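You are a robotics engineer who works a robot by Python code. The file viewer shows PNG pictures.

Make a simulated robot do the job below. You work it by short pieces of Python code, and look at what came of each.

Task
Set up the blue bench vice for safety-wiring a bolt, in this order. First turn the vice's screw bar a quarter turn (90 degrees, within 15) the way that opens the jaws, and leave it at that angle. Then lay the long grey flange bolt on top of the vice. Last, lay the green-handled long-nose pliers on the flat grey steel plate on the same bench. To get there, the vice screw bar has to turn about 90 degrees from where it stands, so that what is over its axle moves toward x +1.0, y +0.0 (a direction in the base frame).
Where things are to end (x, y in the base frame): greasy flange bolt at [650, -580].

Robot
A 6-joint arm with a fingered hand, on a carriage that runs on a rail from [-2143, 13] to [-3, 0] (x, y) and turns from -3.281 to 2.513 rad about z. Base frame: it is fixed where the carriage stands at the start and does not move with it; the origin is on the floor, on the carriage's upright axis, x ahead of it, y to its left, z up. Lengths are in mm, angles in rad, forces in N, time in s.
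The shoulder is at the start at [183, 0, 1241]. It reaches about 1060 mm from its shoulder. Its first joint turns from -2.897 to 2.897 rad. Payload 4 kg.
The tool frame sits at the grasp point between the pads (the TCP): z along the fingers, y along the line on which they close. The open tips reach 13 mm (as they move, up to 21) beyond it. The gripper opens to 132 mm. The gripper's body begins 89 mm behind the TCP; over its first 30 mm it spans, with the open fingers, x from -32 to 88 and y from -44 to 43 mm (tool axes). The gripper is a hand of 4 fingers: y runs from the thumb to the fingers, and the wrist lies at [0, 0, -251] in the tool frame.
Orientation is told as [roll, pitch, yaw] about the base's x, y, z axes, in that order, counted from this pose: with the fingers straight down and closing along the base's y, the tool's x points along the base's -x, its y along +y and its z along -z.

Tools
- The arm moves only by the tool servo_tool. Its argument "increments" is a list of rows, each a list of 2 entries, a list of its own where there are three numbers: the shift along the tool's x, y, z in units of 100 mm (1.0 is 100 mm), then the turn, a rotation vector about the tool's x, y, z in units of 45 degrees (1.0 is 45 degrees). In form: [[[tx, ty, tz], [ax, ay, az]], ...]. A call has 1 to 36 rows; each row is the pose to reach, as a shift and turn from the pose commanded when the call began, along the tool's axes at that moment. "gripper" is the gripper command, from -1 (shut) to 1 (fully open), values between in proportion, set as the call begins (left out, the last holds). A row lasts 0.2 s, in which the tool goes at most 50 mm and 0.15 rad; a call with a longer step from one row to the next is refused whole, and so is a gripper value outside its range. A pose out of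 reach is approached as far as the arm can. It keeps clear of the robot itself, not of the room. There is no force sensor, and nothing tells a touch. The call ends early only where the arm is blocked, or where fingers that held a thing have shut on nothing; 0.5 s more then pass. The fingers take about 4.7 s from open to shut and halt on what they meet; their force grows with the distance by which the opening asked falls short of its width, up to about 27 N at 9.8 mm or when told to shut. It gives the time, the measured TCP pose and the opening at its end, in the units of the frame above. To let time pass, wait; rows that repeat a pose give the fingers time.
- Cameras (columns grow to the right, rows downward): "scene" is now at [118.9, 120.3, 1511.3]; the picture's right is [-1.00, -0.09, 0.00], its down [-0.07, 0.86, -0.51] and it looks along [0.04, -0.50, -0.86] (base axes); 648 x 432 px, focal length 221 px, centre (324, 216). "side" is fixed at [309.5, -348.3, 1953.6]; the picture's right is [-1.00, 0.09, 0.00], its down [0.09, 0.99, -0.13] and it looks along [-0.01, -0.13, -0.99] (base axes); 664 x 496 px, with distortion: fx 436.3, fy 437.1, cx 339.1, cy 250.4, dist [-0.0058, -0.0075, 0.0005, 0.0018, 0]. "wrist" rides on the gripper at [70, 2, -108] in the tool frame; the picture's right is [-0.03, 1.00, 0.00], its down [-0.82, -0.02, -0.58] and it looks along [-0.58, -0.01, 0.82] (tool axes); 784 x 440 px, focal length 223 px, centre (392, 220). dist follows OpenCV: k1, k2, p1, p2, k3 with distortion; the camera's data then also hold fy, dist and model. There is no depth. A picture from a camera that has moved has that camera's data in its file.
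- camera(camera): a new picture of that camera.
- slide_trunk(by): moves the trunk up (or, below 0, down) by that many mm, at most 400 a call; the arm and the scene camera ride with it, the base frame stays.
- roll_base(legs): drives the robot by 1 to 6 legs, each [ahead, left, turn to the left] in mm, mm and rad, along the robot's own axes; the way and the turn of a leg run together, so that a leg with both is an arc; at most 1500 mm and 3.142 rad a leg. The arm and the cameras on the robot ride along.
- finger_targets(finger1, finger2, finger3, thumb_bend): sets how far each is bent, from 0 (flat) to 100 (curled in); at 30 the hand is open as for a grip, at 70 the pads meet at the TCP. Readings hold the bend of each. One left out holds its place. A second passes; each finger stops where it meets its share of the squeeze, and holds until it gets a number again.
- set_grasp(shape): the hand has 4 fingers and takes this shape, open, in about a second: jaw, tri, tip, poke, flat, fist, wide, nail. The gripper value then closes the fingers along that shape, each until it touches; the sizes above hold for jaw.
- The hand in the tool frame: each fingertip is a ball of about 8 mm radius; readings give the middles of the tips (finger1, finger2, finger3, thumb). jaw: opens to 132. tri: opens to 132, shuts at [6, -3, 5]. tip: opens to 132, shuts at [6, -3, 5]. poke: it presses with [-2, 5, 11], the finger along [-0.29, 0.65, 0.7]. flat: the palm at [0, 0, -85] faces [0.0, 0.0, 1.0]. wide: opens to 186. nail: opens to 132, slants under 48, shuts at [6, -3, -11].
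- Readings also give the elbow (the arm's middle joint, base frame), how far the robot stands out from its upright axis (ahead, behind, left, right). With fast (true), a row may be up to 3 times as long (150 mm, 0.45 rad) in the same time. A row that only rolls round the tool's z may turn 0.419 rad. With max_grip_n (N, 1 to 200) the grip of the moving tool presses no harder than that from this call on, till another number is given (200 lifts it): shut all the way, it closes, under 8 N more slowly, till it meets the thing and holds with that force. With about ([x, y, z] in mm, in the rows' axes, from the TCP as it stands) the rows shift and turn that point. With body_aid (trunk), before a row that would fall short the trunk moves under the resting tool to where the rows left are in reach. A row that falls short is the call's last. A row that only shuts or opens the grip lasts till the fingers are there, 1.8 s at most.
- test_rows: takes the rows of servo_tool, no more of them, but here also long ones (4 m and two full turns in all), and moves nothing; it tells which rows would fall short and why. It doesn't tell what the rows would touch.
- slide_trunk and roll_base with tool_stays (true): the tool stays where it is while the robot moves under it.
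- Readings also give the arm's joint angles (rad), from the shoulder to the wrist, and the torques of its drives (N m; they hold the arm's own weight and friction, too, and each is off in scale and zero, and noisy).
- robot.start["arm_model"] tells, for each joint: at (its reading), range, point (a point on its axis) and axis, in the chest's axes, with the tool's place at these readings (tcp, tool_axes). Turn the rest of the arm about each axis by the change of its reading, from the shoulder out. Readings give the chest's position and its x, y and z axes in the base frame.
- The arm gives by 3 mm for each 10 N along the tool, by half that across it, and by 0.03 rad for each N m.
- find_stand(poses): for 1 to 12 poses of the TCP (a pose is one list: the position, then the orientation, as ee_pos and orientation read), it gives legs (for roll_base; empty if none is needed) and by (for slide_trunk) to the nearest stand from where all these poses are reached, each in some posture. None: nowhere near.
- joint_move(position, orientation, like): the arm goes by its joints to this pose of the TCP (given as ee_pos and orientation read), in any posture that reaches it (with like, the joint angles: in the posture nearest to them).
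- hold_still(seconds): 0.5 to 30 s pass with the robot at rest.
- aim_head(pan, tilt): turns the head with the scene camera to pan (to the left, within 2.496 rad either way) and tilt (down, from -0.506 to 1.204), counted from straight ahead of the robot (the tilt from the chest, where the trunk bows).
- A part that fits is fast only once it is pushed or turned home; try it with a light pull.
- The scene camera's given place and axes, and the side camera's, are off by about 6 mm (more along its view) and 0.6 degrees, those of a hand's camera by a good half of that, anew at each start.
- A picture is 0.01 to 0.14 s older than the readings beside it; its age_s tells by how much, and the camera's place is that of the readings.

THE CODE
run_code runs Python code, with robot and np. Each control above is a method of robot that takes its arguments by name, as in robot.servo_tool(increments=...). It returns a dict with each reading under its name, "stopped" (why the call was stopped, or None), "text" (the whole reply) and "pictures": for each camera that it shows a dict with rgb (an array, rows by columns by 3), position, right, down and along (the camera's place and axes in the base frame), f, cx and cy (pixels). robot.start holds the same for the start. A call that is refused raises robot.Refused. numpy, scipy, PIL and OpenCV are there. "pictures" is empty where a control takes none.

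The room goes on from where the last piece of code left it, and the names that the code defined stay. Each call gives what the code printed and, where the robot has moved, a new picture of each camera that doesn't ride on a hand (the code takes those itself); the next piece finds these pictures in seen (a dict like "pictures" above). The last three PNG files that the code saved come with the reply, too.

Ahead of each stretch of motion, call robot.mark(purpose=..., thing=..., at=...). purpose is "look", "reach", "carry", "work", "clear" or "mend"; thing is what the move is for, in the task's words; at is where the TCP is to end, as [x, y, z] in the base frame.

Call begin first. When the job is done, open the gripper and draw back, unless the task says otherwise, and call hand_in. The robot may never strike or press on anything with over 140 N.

Request:
begin()

```text
The code runs in /workdir/runs/start0.
time: 0.0
ee_pos: [439.5, -441.8, 1158.9]
orientation: [-0.001, 0.0, 0.0]
finger_gap: 132.0
shape: jaw
bend: [30.0, 30.0, 30.0, 30.0]
fingertips: [[18.4, 73.9, 4.8], [-17.7, 74.1, 5.2], [-18.4, -74.0, 5.3], [18.0, -73.4, 5.4]]
joint angles: [1.045, 0.384, 0.0, 1.878, 0.0, 0.88, -2.616]
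joint torques: [1.49, -19.27, 0.23, -8.23, 0.12, -0.11, 0.05]
elbow: [280.9, -168.3, 1620.0]
trunk travel left (down, up): [-556.0, 73.0]
robot x, y, heading: [0.1, 3.5, -0.002]
stands out: [498.0, 2374.0, 238.0, 525.0]
chest position: [182.3, 0.7, 1240.2]
chest axes: [[1.0, 0.0, 0.0], [0.0, 1.0, 0.0], [0.0, 0.0, 1.0]]
head pan, tilt: [-1.485, 1.04]
at 0 s; pictures: scene, side
```

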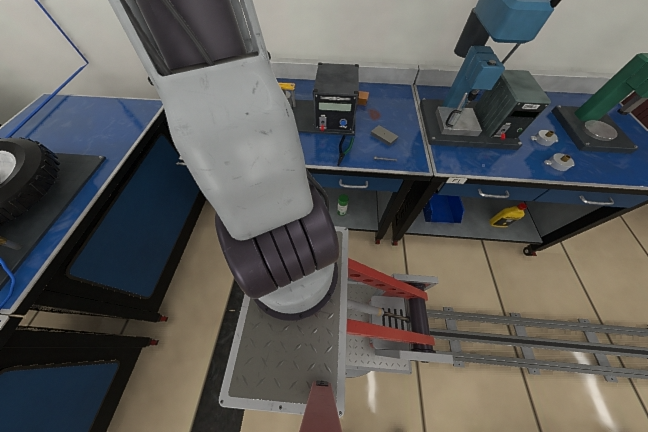

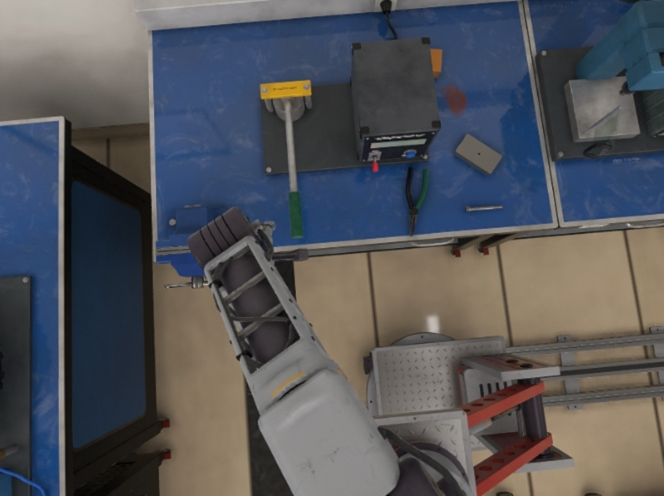

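```python
from PIL import Image
import json
print({k:v for k,v in robot.start.items() if k not in('pictures','text')})
P={}
for c in ['scene','side','wrist']:
    r=robot.camera(camera=c)
    P[c]=r['pictures'][c]
    print(c,{k:v for k,v in P[c].items() if k!='rgb'})
def sv(p,name,box=None,s=2):
    im=Image.fromarray(p['rgb'] if isinstance(p,dict) else p)
    if box: im=im.crop(box)
    im=im.resize((int(im.width*s),int(im.height*s)),Image.BICUBIC); im.save(name)
sv(P['wrist'],'w.png',s=2)
sv(P['side'],'s.png',(130,120,560,330),4)
sv(P['scene'],'c.png',(230,50,460,220),5)
P0=dict(P)
```

```text
{'stopped': None, 'time': 0.0, 'ee_pos': [439.5, -441.8, 1158.9], 'orientation': [-0.001, 0.0, 0.0], 'finger_gap': 132.0, 'shape': 'jaw', 'bend': [30.0, 30.0, 30.0, 30.0], 'fingertips': [[18.4, 73.9, 4.8], [-17.7, 74.1, 5.2], [-18.4, -74.0, 5.3], [18.0, -73.4, 5.4]], 'joint angles': [1.045, 0.384, 0.0, 1.878, 0.0, 0.88, -2.616], 'joint torques': [1.49, -19.27, 0.23, -8.23, 0.12, -0.11, 0.05], 'elbow': [280.9, -168.3, 1620.0], 'trunk travel left (down, up)': [-556.0, 73.0], 'robot x, y, heading': [0.1, 3.5, -0.002], 'stands out': [498.0, 2374.0, 238.0, 525.0], 'chest position': [182.3, 0.7, 1240.2], 'chest axes': [[1.0, 0.0, 0.0], [0.0, 1.0, 0.0], [0.0, 0.0, 1.0]], 'head pan, tilt': [-1.485, 1.04], 'arm_model': {'at': [1.04563, 0.38415, 0.0, 1.8771, 0.0, 0.88034, -2.6166], 'range': [[-2.86234, 2.86234], [-1.46608, 2.05949], [0.0, 0.0], [0.03491, 2.56563], [-2.86234, 2.86234], [-2.00713, 2.00713], [-3.00197, 3.00197]], 'point': [[0.0, 0.0, -162.5], [0.0, 0.0, 0.0], [23.9, -41.2, 117.9], [98.3, -169.6, 378.1], [157.6, -271.9, 332.3], [256.4, -442.5, 169.5], [256.4, -442.5, 99.5]], 'axis': [[0.0, 0.0, -1.0], [0.8653, 0.5013, 0.0], [0.0, 0.0, 0.0], [0.8653, 0.5013, 0.0], [0.3865, -0.6671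, -0.6369], [0.8652, 0.5014, -0.0001], [-0.0001, 0.0, -1.0]], 'slides': [False, False, False, False, False, False, False], 'tcp': [256.4, -442.5, -81.8], 'tool_axes': [[-1.0, -0.0001, 0.0001], [-0.0001, 1.0, 0.0], [-0.0001, 0.0, -1.0]]}}
scene {'position': array([ 118.9,  120.3, 1511.3]), 'right': array([-0.9963, -0.0858,  0.    ]), 'down': array([-0.074 ,  0.8596, -0.5055]), 'along': array([ 0.0434, -0.5037, -0.8628]), 'f': 221.3, 'cx': 324.0, 'cy': 216.0, 'age_s': 0.032}
side {'position': array([ 309.5, -348.3, 1953.6]), 'right': array([-0.9957,  0.0927,  0.    ]), 'down': array([ 0.0919,  0.9871, -0.1315]), 'along': array([-0.0122, -0.1309, -0.9913]), 'f': 436.3, 'cx': 339.1, 'cy': 250.4, 'fy': 437.1, 'dist': array([-0.0058, -0.0075,  0.0005,  0.0018,  0.    ]), 'model': 'radial', 'age_s': 0.014}
wrist {'position': array([ 368.5, -441.1, 1268.4]), 'right': array([ 0.0251,  0.9997, -0.    ]), 'down': array([ 0.8165, -0.0205,  0.577 ]), 'along': array([ 0.5768, -0.0146, -0.8168]), 'f': 222.7, 'cx': 392.0, 'cy': 220.0, 'age_s': 0.044}
at 0 s; pictures: w.png, s.png, c.png
```

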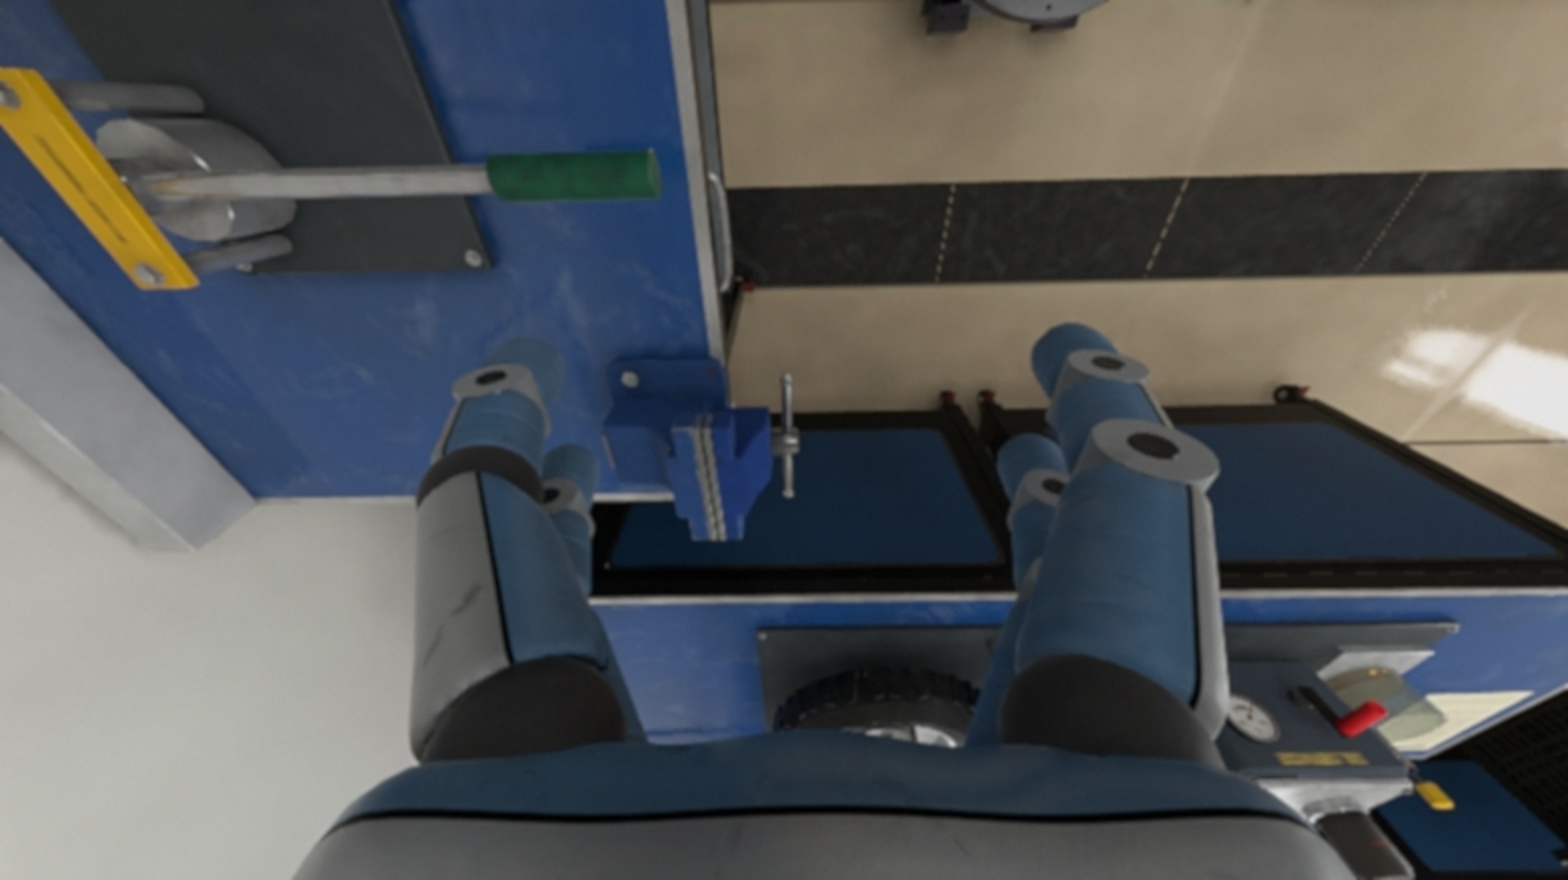

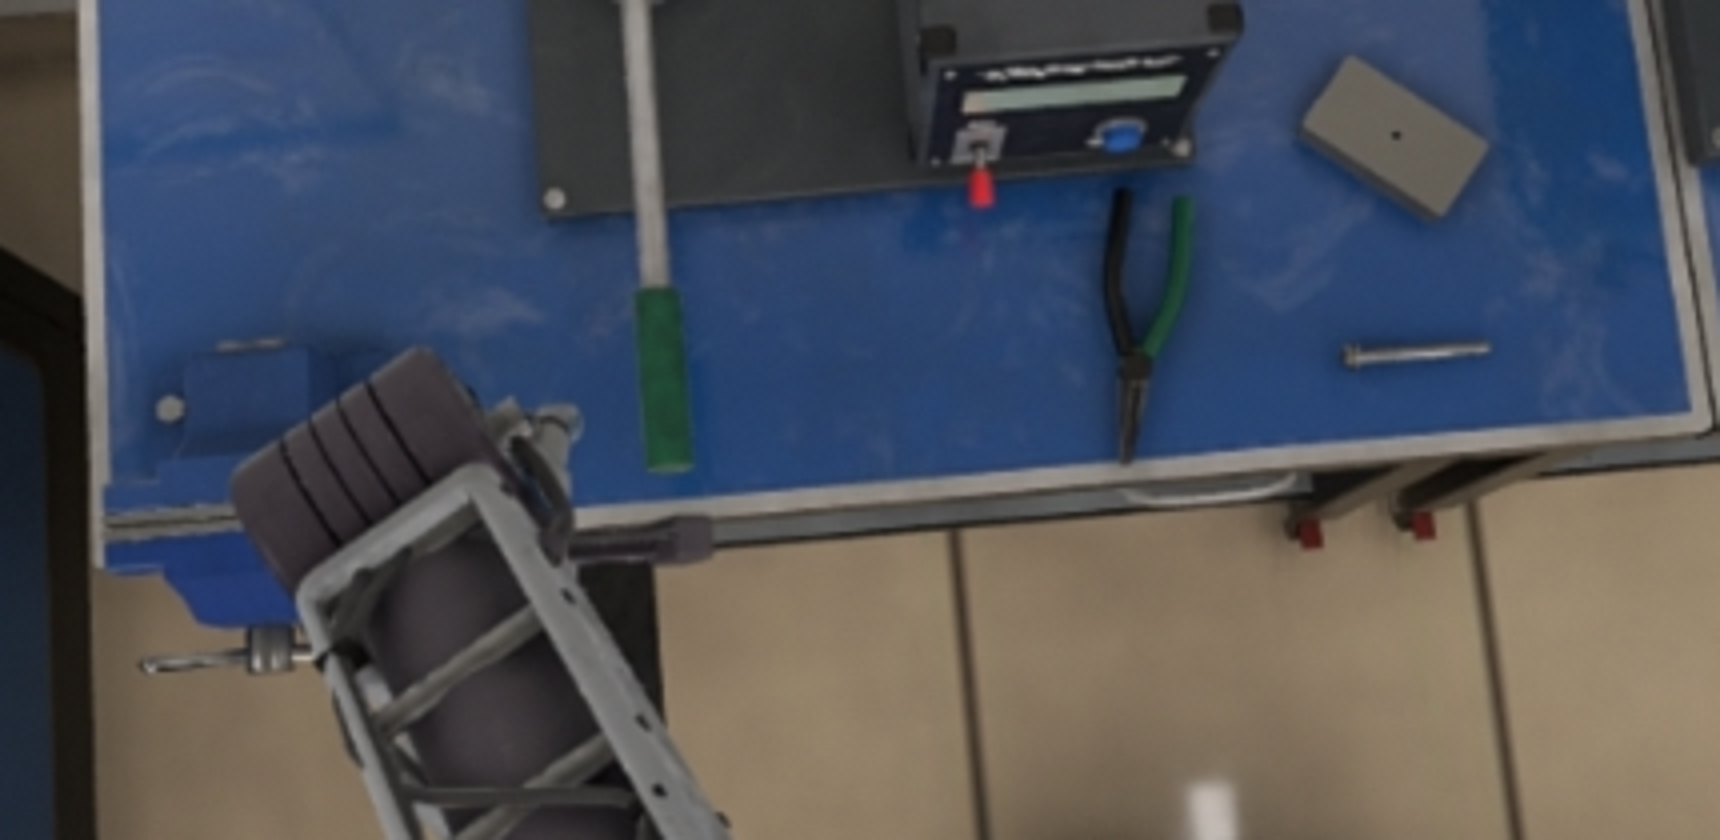

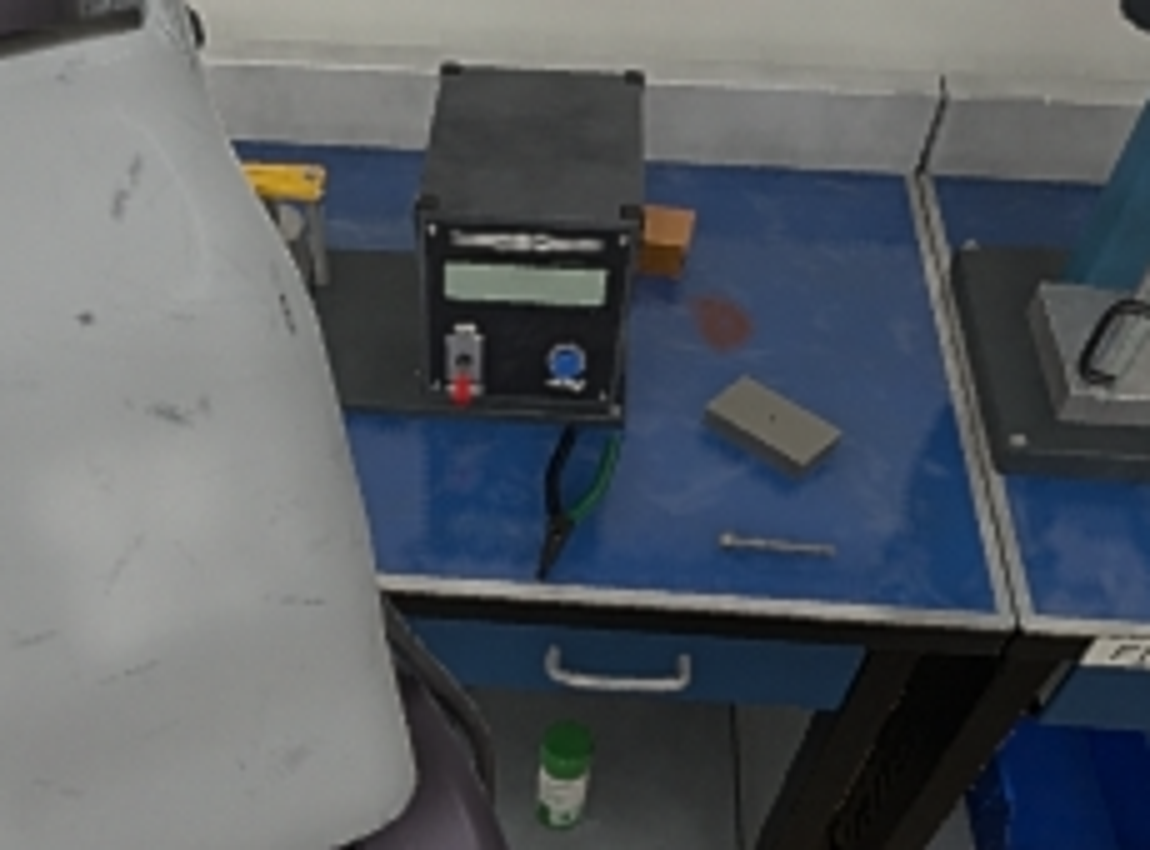

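```python
import cv2
def ray(p,u,v):
    if 'dist' in p:
        K=np.array([[p['f'],0,p['cx']],[0,p['fy'],p['cy']],[0,0,1]])
        x,y=cv2.undistortPoints(np.array([[[u,v]]],float),K,np.array(p['dist']))[0,0]
    else: x,y=(u-p['cx'])/p['f'],(v-p['cy'])/p['f']
    d=p['along']+x*p['right']+y*p['down']; return np.array(p['position'],float),d/np.linalg.norm(d)
def onz(p,u,v,z):
    o,d=ray(p,u,v); return o+d*(z-o[2])/d[2]
def tri(*obs):
    A=np.zeros((3,3));b=np.zeros(3);R=[ray(*o) for o in obs]
    for o,d in R:
        M=np.eye(3)-np.outer(d,d);A+=M;b+=M@o
    X=np.linalg.solve(A,b)
    return X.round(1),[round(float(np.linalg.norm(np.cross(X-o,d))),1) for o,d in R]
def proj(p,X):
    v=np.array(X,float)-p['position']; c=np.array([v@p['right'],v@p['down'],v@p['along']])
    if 'dist' in p:
        K=np.array([[p['f'],0,p['cx']],[0,p['fy'],p['cy']],[0,0,1]])
        return cv2.projectPoints(c[None,None],np.zeros(3),np.zeros(3),K,np.array(p['dist']))[0][0,0]
    return np.array([p['cx']+p['f']*c[0]/c[2],p['cy']+p['f']*c[1]/c[2]])
from PIL import ImageDraw
def svg(p,name,box,s,step=10,pts=None):
    im=Image.fromarray(p['rgb']).crop(box); im=im.resize((im.width*s,im.height*s),Image.BICUBIC)
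    d=ImageDraw.Draw(im)
    for u in range((box[0]//step+1)*step,box[2],step):
        x=(u-box[0]+.5)*s; d.line([x,0,x,8],fill='yellow'); d.text((x-8,10),str(u),fill='yellow')
        for v in range((box[1]//step+1)*step,box[3],step):
            y=(v-box[1]+.5)*s; d.point([x,y],fill='yellow');d.point([x+1,y],fill='yellow')
    for v in range((box[1]//step+1)*step,box[3],step):
        y=(v-box[1]+.5)*s; d.line([0,y,8,y],fill='yellow'); d.text((10,y-5),str(v),fill='yellow')
    for X in (pts if pts is not None else []):
        u,v=proj(p,X);x=(u-box[0]+.5)*s;y=(v-box[1]+.5)*s
        d.ellipse([x-3,y-3,x+3,y+3],outline='red')
    im.save(name)
svg(P['wrist'],'w.png',(290,160,420,285),9)
svg(P['side'],'s.png',(145,190,235,305),10)
svg(P['side'],'c.png',(385,125,515,245),9)
```

```text
at 0 s; pictures: w.png, s.png, c.png
```

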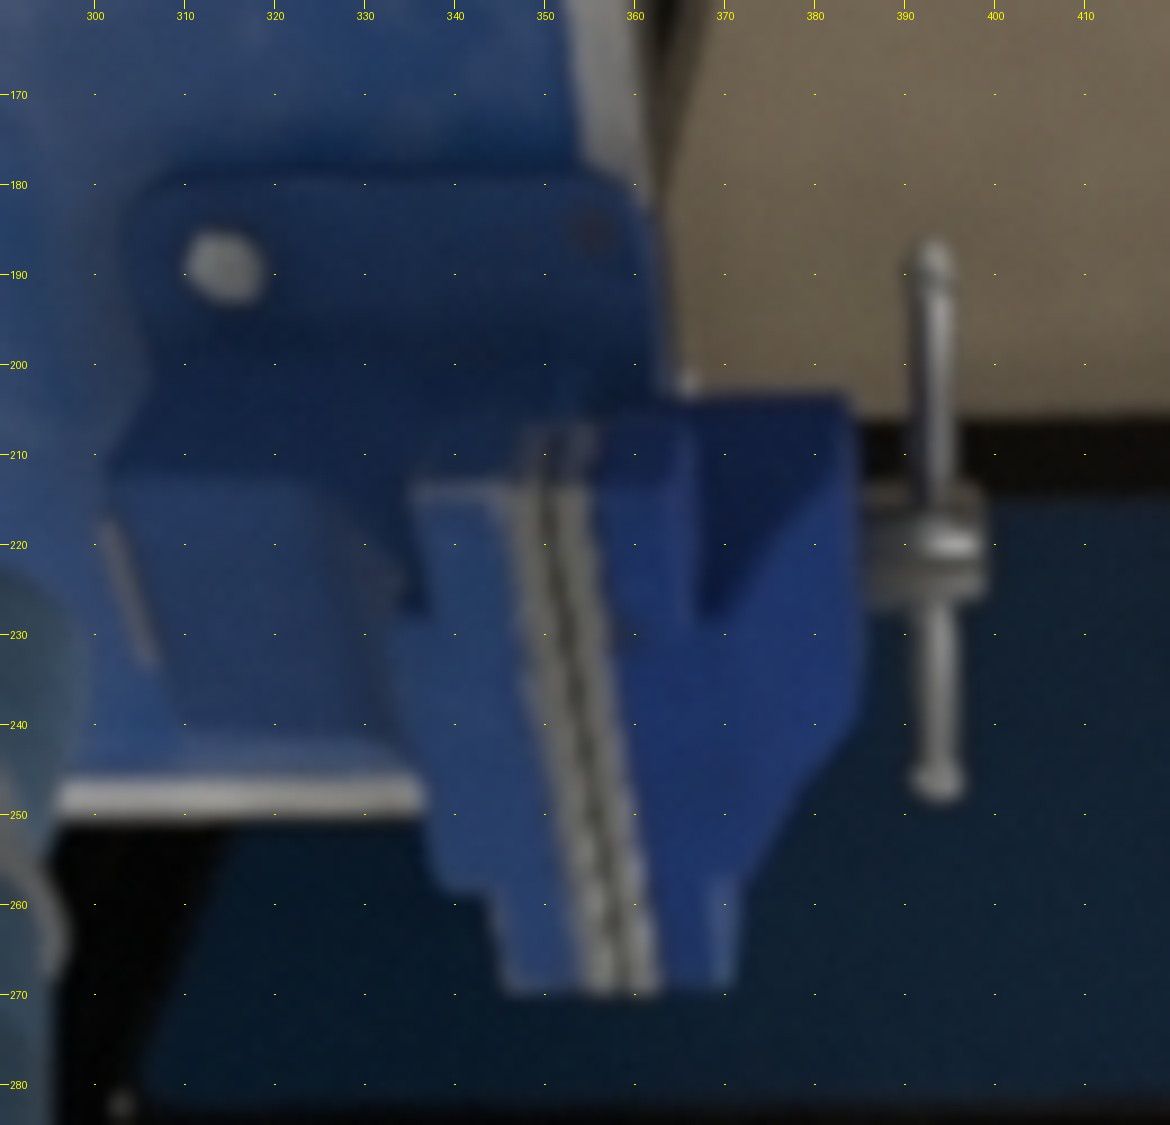

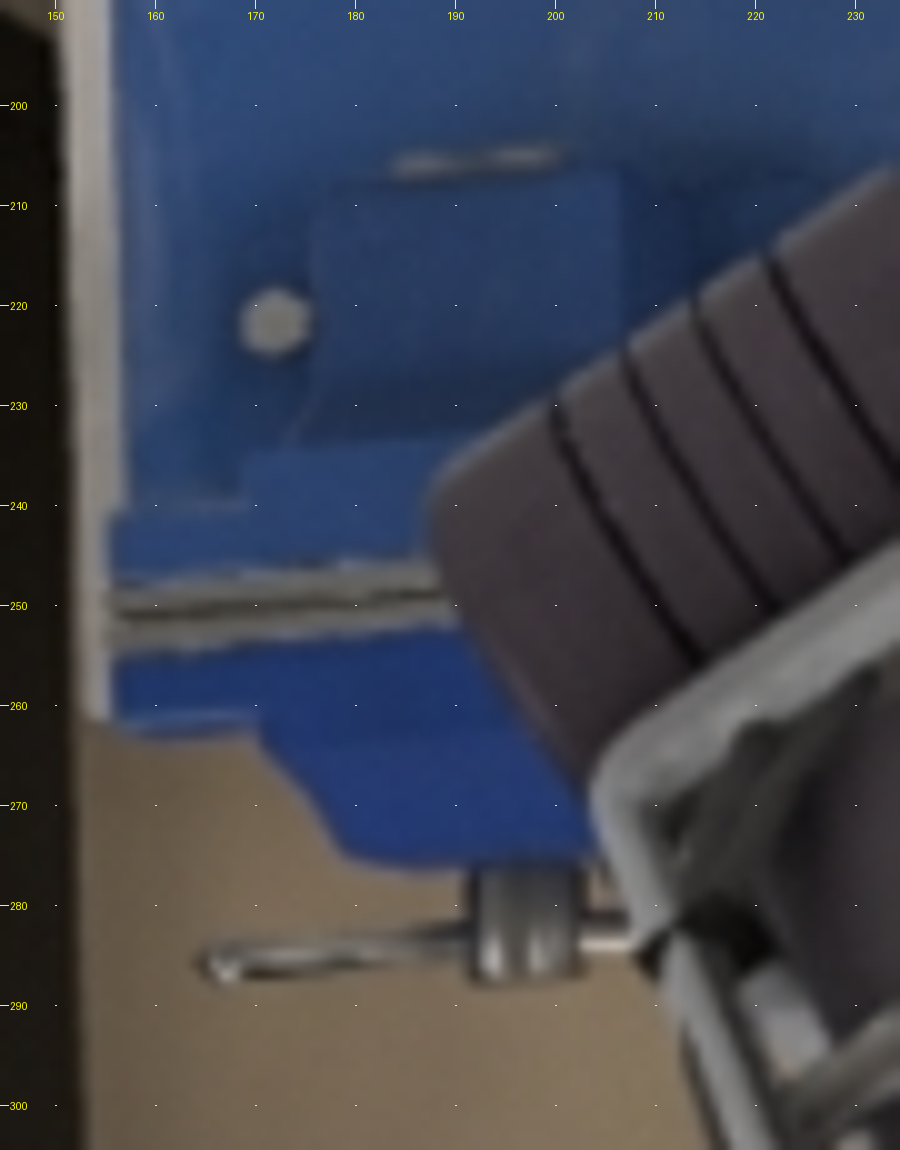

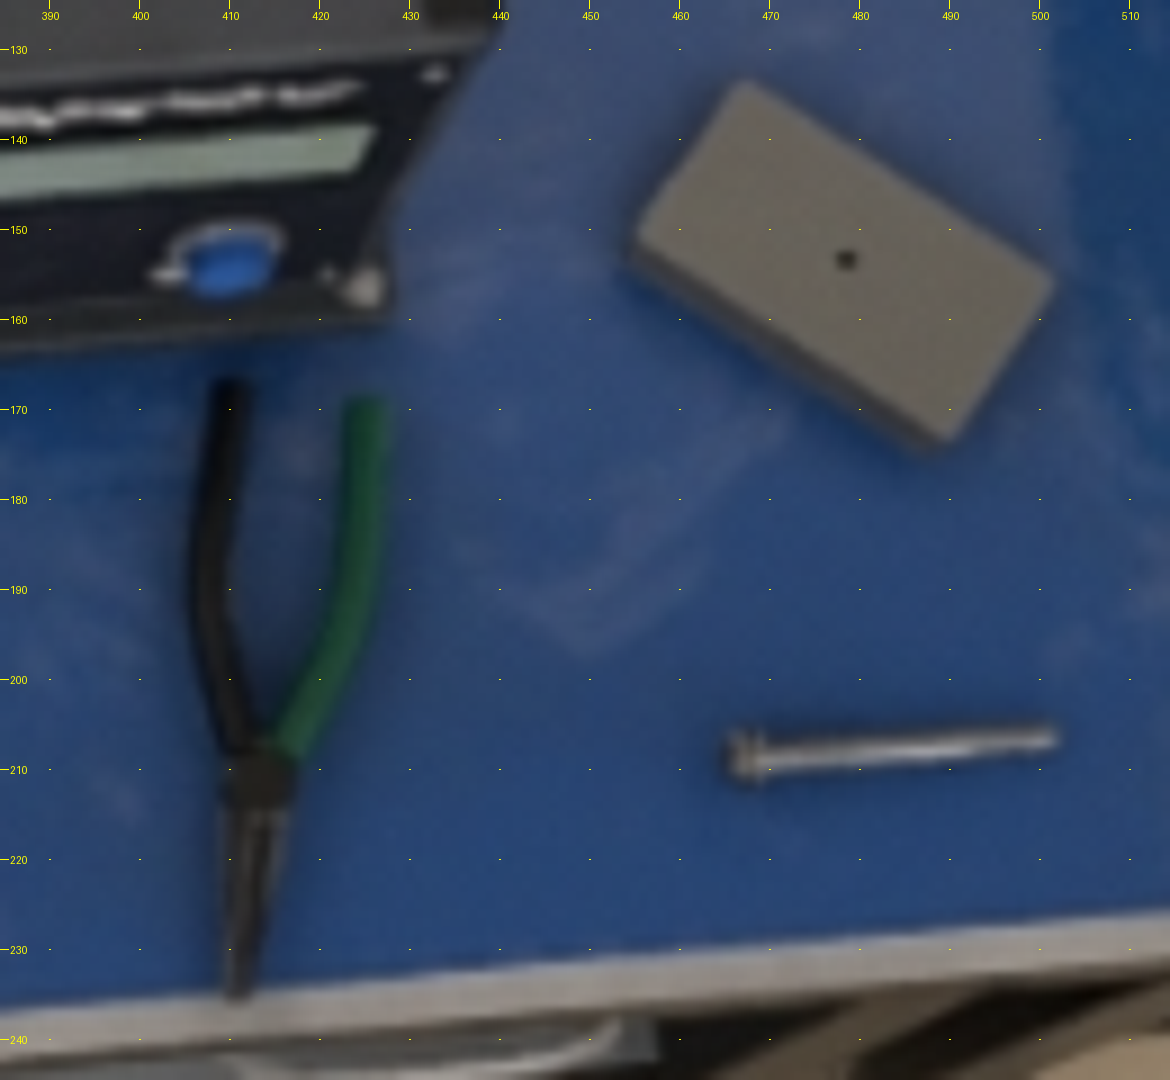

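```python
W,S,C=P['wrist'],P['side'],P['scene']
print('bar +x end',tri((W,393.7,246.3),(S,167,286)))
print('hub',tri((W,393.7,220),(S,197,283.3)))
print('jaw +x end',tri((W,358.7,269.8),(S,155.5,251)))
print('dark plate bolt',tri((W,236.5,129),(S,268.3,169.4)))
print('green end',tri((W,327,87),(S,297.3,236.6)))
print('green start',tri((W,246,89),(S,294.3,192)))
print('yellow bolt',tri((W,73.5,136.5),(S,265,92)))
print('plate hole',tri((C,230+772/5-.5,50+418/5-.5),(S,478.5,153.3)))
print('bolt head',tri((C,230+724/5-.5,50+541/5-.5),(S,467,208.6)))
print('bolt tip',tri((C,230+835/5-.5,50+550/5-.5),(S,502,206.3)))
print('plier tip',tri((C,230+541/5-.5,50+578/5-.5),(S,410.8,235.5)))
print('dark bolt 2',tri((C,230+616/5-.5,50+411/5-.5),(S,425,156.4)))
svg(C,'c.png',(325,115,410,175),14)
svg(W,'w.png',(0,0,400,300),4,20)
svg(S,'s.png',(130,0,400,300),4,20)
```

```text
bar +x end (array([ 734.1, -444.7,  861.4]), [1.5, 1.5])
hub (array([ 660.7, -444.1,  854.5]), [0.5, 0.5])
jaw +x end (array([ 725.6, -520.5,  943.3]), [0.3, 0.3])
dark plate bolt (array([ 461.3, -727.6,  839.9]), [1.0, 1.0])
green end (array([ 391.4, -522.8,  945.8]), [0.1, 0.1])
green start (array([ 391.9, -635.7,  926.4]), [0.3, 0.3])
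yellow bolt (array([ 441.6, -886.9,  947.8]), [0.3, 0.3])
plate hole (array([ -83.3, -713.7,  853. ]), [7.8, 7.8])
bolt head (array([ -38.8, -572.5,  840. ]), [7.1, 7.1])
bolt tip (array([-130.4, -570.7,  839.5]), [7.1, 7.1])
plier tip (array([ 113. , -515.3,  842.1]), [5.0, 5.0])
dark bolt 2 (array([  54.6, -720.6,  845.1]), [7.3, 7.3])
at 0 s; pictures: c.png, w.png, s.png
```

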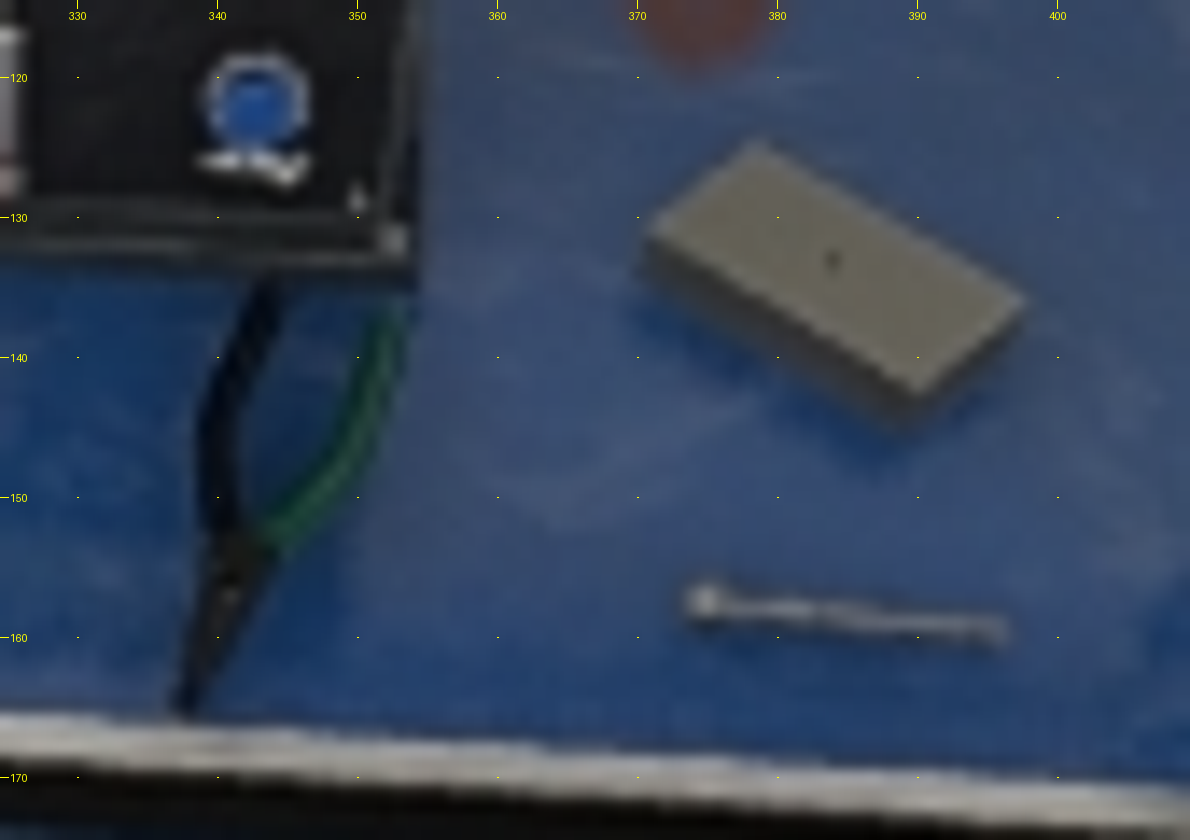

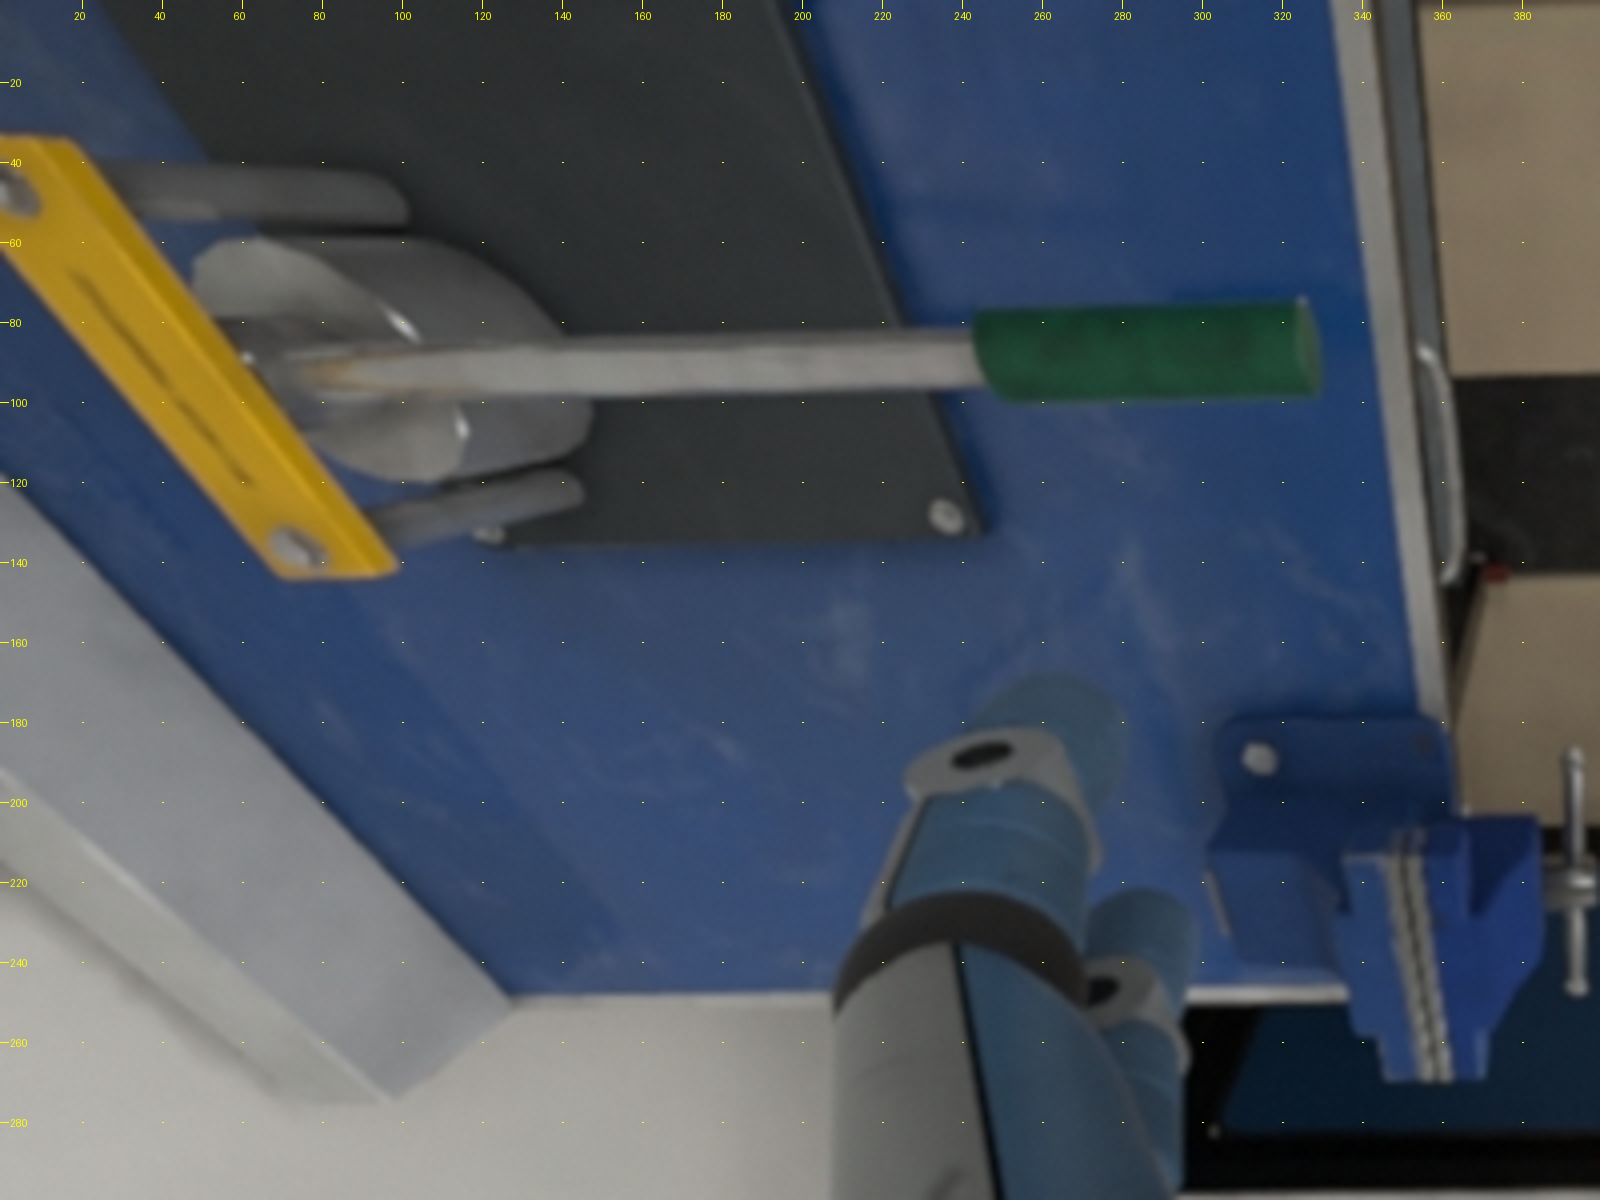

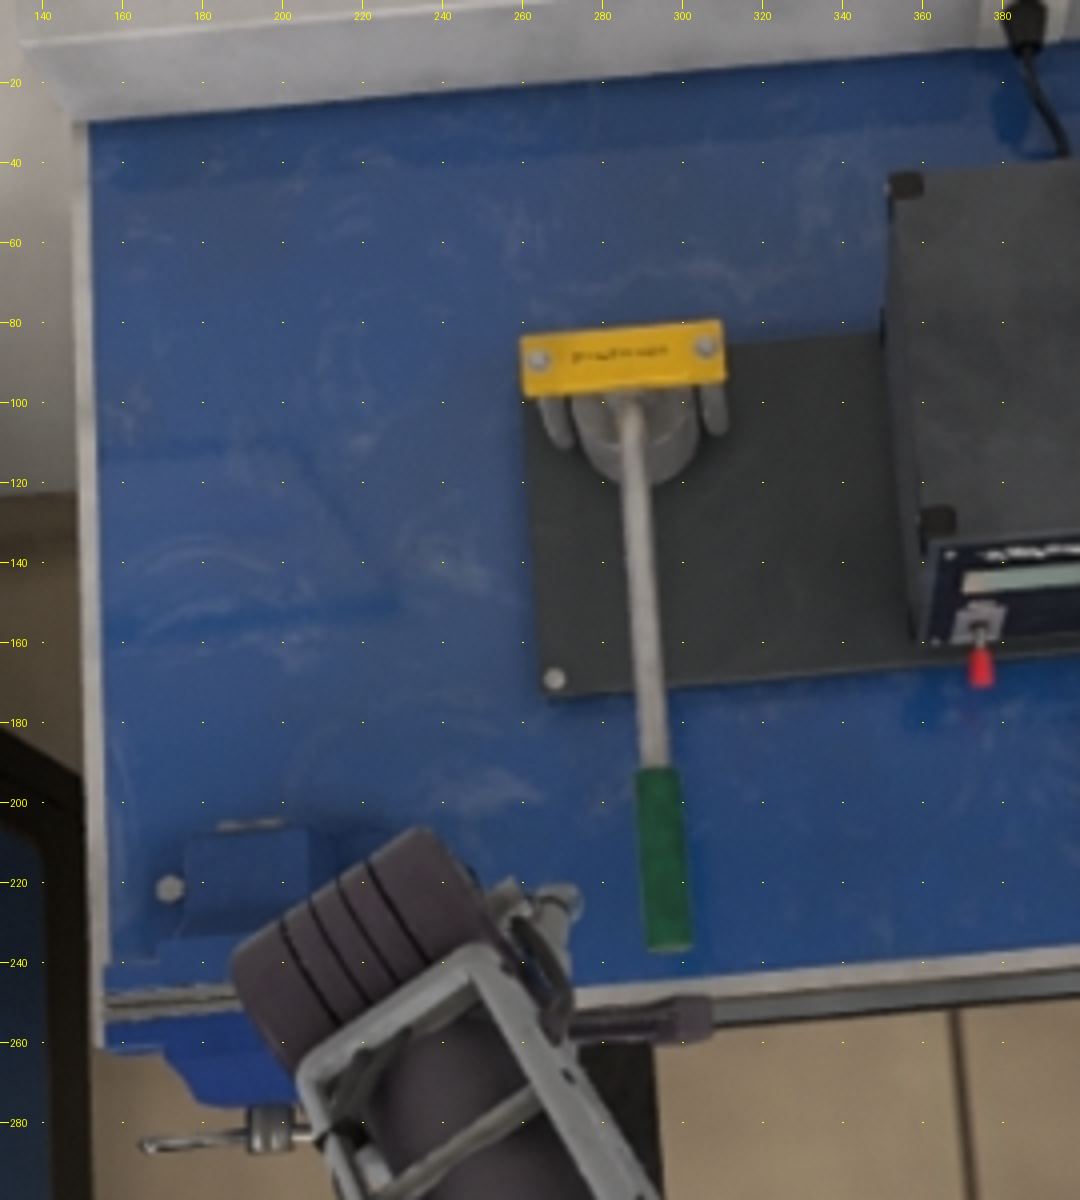

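```python
from scipy.spatial.transform import Rotation as Rot, Slerp
from scipy.interpolate import CubicSpline
R0=np.diag([-1.,1,-1])
def o2R(o): return Rot.from_euler('xyz',o).as_matrix()@R0
def R2o(R): return Rot.from_matrix(R@R0.T).as_euler('xyz')
last=dict(robot.start)
def cur(): return np.array(last['ee_pos'],float),o2R(last['orientation'])
def rows_for(poses,base=None):
    p0,Rb=base if base is not None else cur()
    return [[(Rb.T@(np.array(p)-p0)/100).tolist(),(Rot.from_matrix(Rb.T@R).as_rotvec()/(np.pi/4)).tolist()] for p,R in poses]
def line(p0,Ra,p1,Rb,ds=40,da=0.13,n=None):
    p0=np.array(p0,float);p1=np.array(p1,float)
    ang=Rot.from_matrix(Ra.T@Rb).magnitude()
    n=n or max(1,int(np.ceil(max(np.linalg.norm(p1-p0)/ds,ang/da))))
    sl=Slerp([0,1],Rot.from_matrix([Ra,Rb]))
    return [(p0+(p1-p0)*t,sl(t).as_matrix()) for t in np.linspace(0,1,n+1)[1:]]
def g(mm): return 2*mm/132-1
def show(r):
    for k in ['stopped','time','ee_pos','orientation','finger_gap','bend','fingertips','joint angles','joint torques','elbow','chest position']:
        if k in r: print(' ',k,r[k])
def go(poses,base=None,**kw):
    global last
    r=robot.servo_tool(increments=rows_for(poses,base),**kw); last=r; show(r); return r
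def cam(c): return robot.camera(camera=c)['pictures'][c]
p0,Rc=cur()
Rh=o2R([-np.pi/2,0,0]); Rm=o2R([-0.8,0,0])
hub=np.array([657,-444,855.])
pm=np.array([545,-385,1010.]); pg=np.array([612,-370,862.])
path=[(pm,Rm),(pg,Rh),(hub+[-45,0,0],Rh)]
for a in (30,60,90,100):
    Ry=Rot.from_euler('y',a,degrees=True).as_matrix(); path.append((hub+Ry@[-45,0,0],Ry@Rh))
print(robot.test_rows(increments=rows_for(path))['text'])
am=robot.start['arm_model']
def fk(q,chest=None):
    R=np.eye(3);t=np.zeros(3);pts=[]
    for i in range(7):
        a=np.array(am['axis'][i]);p=np.array(am['point'][i]);pts.append(R@p+t)
        if np.linalg.norm(a)<.5: continue
        Ri=Rot.from_rotvec(a/np.linalg.norm(a)*(q[i]-am['at'][i])).as_matrix()
        t=t+R@(p-Ri@p);R=R@Ri
    c=np.array(last['chest position'] if chest is None else chest)
    return R@am['tcp']+t+c,R@np.array(am['tool_axes']).T,[p+c for p in pts]
from scipy.optimize import least_squares
def ik(p,R,q0,chest=None):
    idx=[0,1,3,4,5,6]
    def f(x):
        q=np.zeros(7);q[idx]=x;pp,RR,_=fk(q,chest)
        return np.r_[pp-p,200*Rot.from_matrix(RR.T@R).as_rotvec()]
    s=least_squares(f,np.array(q0)[idx]);q=np.zeros(7);q[idx]=s.x;return q,s.cost
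def sim(poses,every=1):
    q=last['joint angles']
    for i,(p,R) in enumerate(poses):
        q,c=ik(p,R,q)
        if i%every==0 or i==len(poses)-1: print(np.round(p),q.round(2),round(c,2),'elbow',fk(q)[2][3].round(),'wrist',fk(q)[2][5].round())
full=[];a=(p0,Rc)
for b in path: full+=line(*a,*b);a=b
sim(full,2)
```

```text
every row is in reach
fingertips at the last pose, as now bent (base frame): [[595.0, -449.0, 930.0], [589.0, -449.0, 895.0], [734.0, -449.0, 869.0], [741.0, -449.0, 905.0]]
[ 455. -434. 1138.] [ 0.98  0.37  0.    1.97 -0.1   0.71 -2.48] 0.0 elbow [ 289. -158. 1621.] wrist [ 455. -405. 1387.]
[ 485. -417. 1095.] [ 0.83  0.4   0.    2.13 -0.59  0.42 -1.89] 0.0 elbow [ 317. -148. 1616.] wrist [ 485. -333. 1332.]
[ 515. -401. 1053.] [ 0.67  0.5   0.    2.23 -1.51  0.44 -0.83] 0.0 elbow [ 369. -149. 1593.] wrist [ 515. -265. 1264.]
[ 545. -385. 1010.] [ 0.52  0.68  0.    2.25 -1.88  0.71 -0.28] 0.0 elbow [ 442. -146. 1544.] wrist [ 545. -205. 1185.]
[ 567. -380.  961.] [ 0.4   0.94  0.    2.17 -1.95  1.04 -0.03] 0.0 elbow [ 519. -141. 1459.] wrist [ 567. -161. 1084.]
[ 590. -375.  911.] [ 0.32  1.21  0.    1.99 -1.9   1.33  0.06] 0.0 elbow [ 573. -127. 1353.] wrist [ 590. -132.  975.]
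[ 612. -370.  862.] [ 0.27  1.48  0.    1.72 -1.84  1.58  0.05] 0.0 elbow [ 593. -113. 1240.] wrist [ 612. -119.  862.]
[ 612. -444.  855.] [ 0.42  1.5   0.    1.63 -1.99  1.56 -0.01] 0.0 elbow [ 571. -174. 1230.] wrist [ 612. -193.  855.]
[ 614. -444.  864.] [ 0.42  1.48  0.    1.64 -1.99  1.56 -0.23] 0.0 elbow [ 571. -173. 1239.] wrist [ 614. -193.  864.]
[ 617. -444.  873.] [ 0.42  1.46  0.    1.66 -1.99  1.56 -0.44] 0.0 elbow [ 571. -173. 1248.] wrist [ 617. -193.  873.]
[ 621. -444.  881.] [ 0.42  1.44  0.    1.66 -1.99  1.56 -0.66] 0.0 elbow [ 572. -171. 1255.] wrist [ 621. -193.  881.]
[ 628. -444.  887.] [ 0.41  1.43  0.    1.66 -1.98  1.55 -0.89] 0.0 elbow [ 573. -169. 1261.] wrist [ 628. -193.  887.]
[ 634. -444.  894.] [ 0.4   1.42  0.    1.65 -1.97  1.54 -1.11] 0.0 elbow [ 573. -167. 1266.] wrist [ 634. -193.  894.]
[ 644. -444.  896.] [ 0.4   1.41  0.    1.63 -1.97  1.53 -1.34] 0.0 elbow [ 574. -164. 1267.] wrist [ 644. -193.  896.]
[ 652. -444.  899.] [ 0.39  1.41  0.    1.61 -1.96  1.53 -1.57] 0.0 elbow [ 575. -161. 1268.] wrist [ 653. -193.  899.]
[ 661. -444.  900.] [ 0.38  1.41  0.    1.59 -1.95  1.52 -1.79] 0.0 elbow [ 576. -159. 1267.] wrist [ 661. -193.  900.]
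[ 665. -444.  899.] [ 0.38  1.42  0.    1.58 -1.95  1.52 -1.88] 0.0 elbow [ 577. -158. 1265.] wrist [ 665. -193.  899.]
at 0 s; pictures: scene, side
```

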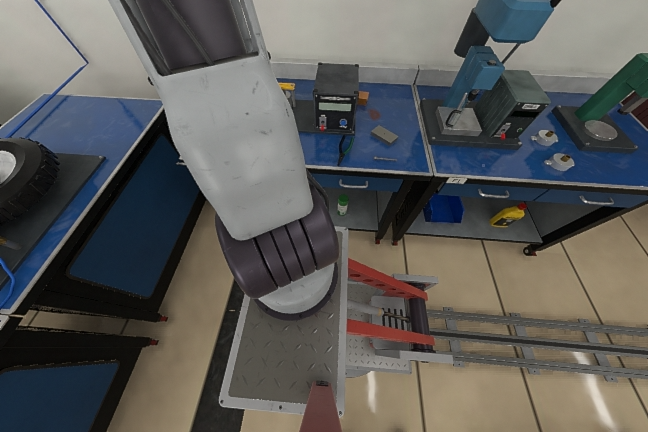

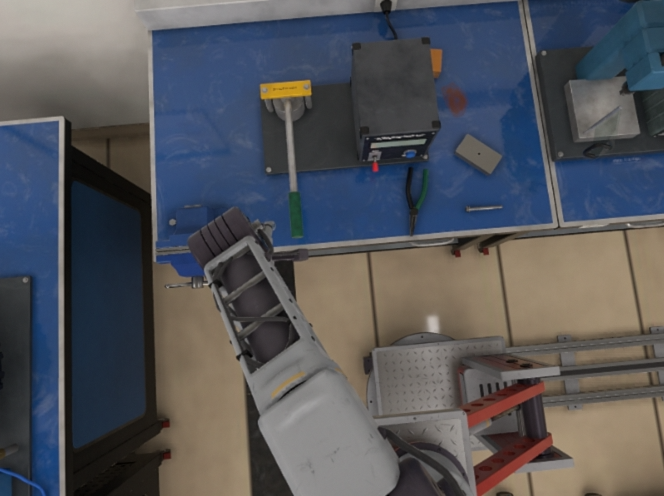

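```python
robot.mark(purpose='reach',thing='vice screw bar',at=[612,-444,855])
r=go(line(p0,Rc,pm,Rm,da=0.11),gripper=g(44))
print(list(r['pictures']))
W1=cam('wrist');S1=cam('side')
r=go(line(*cur(),pg,Rh,da=0.11))
W2=cam('wrist');S2=cam('side');C2=cam('scene')
sv(W1,'w1.png');sv(W2,'w2.png')
svg(S2,'s.png',(145,190,255,330),9)
```

```text
stopped None
  time 2.2
  ee_pos [546.3, -385.5, 1010.5]
  orientation [-0.802, 0.001, -0.001]
  finger_gap 45.3
  bend [57.0, 57.0, 57.0, 56.0]
  fingertips [[18.2, 29.7, 5.0], [-17.7, 29.8, 4.5], [-18.9, -29.7, 5.0], [18.6, -31.5, 5.1]]
  joint angles [0.515, 0.684, 0.0, 2.246, -1.878, 0.716, -0.284]
  joint torques [1.53, -21.25, -0.04, -4.55, -0.09, 0.63, 0.07]
  elbow [444.1, -147.3, 1544.7]
  chest position [182.2, 0.7, 1240.3]
[]
  stopped None
  time 4.1
  ee_pos [610.6, -368.6, 862.3]
  orientation [-1.568, 0.0, -0.001]
  finger_gap 43.6
  bend [57.0, 57.0, 57.0, 57.0]
  fingertips [[18.2, 29.7, 5.0], [-17.7, 29.8, 4.5], [-18.9, -29.7, 5.0], [17.8, -30.1, 5.7]]
  joint angles [0.269, 1.48, 0.0, 1.721, -1.838, 1.583, 0.056]
  joint torques [1.69, -27.19, 0.41, -1.26, 0.24, 1.12, 0.02]
  elbow [593.9, -113.1, 1238.4]
  chest position [182.3, 0.7, 1240.3]
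at 4 s; pictures: scene, side, w1.png, w2.png, s.png
```

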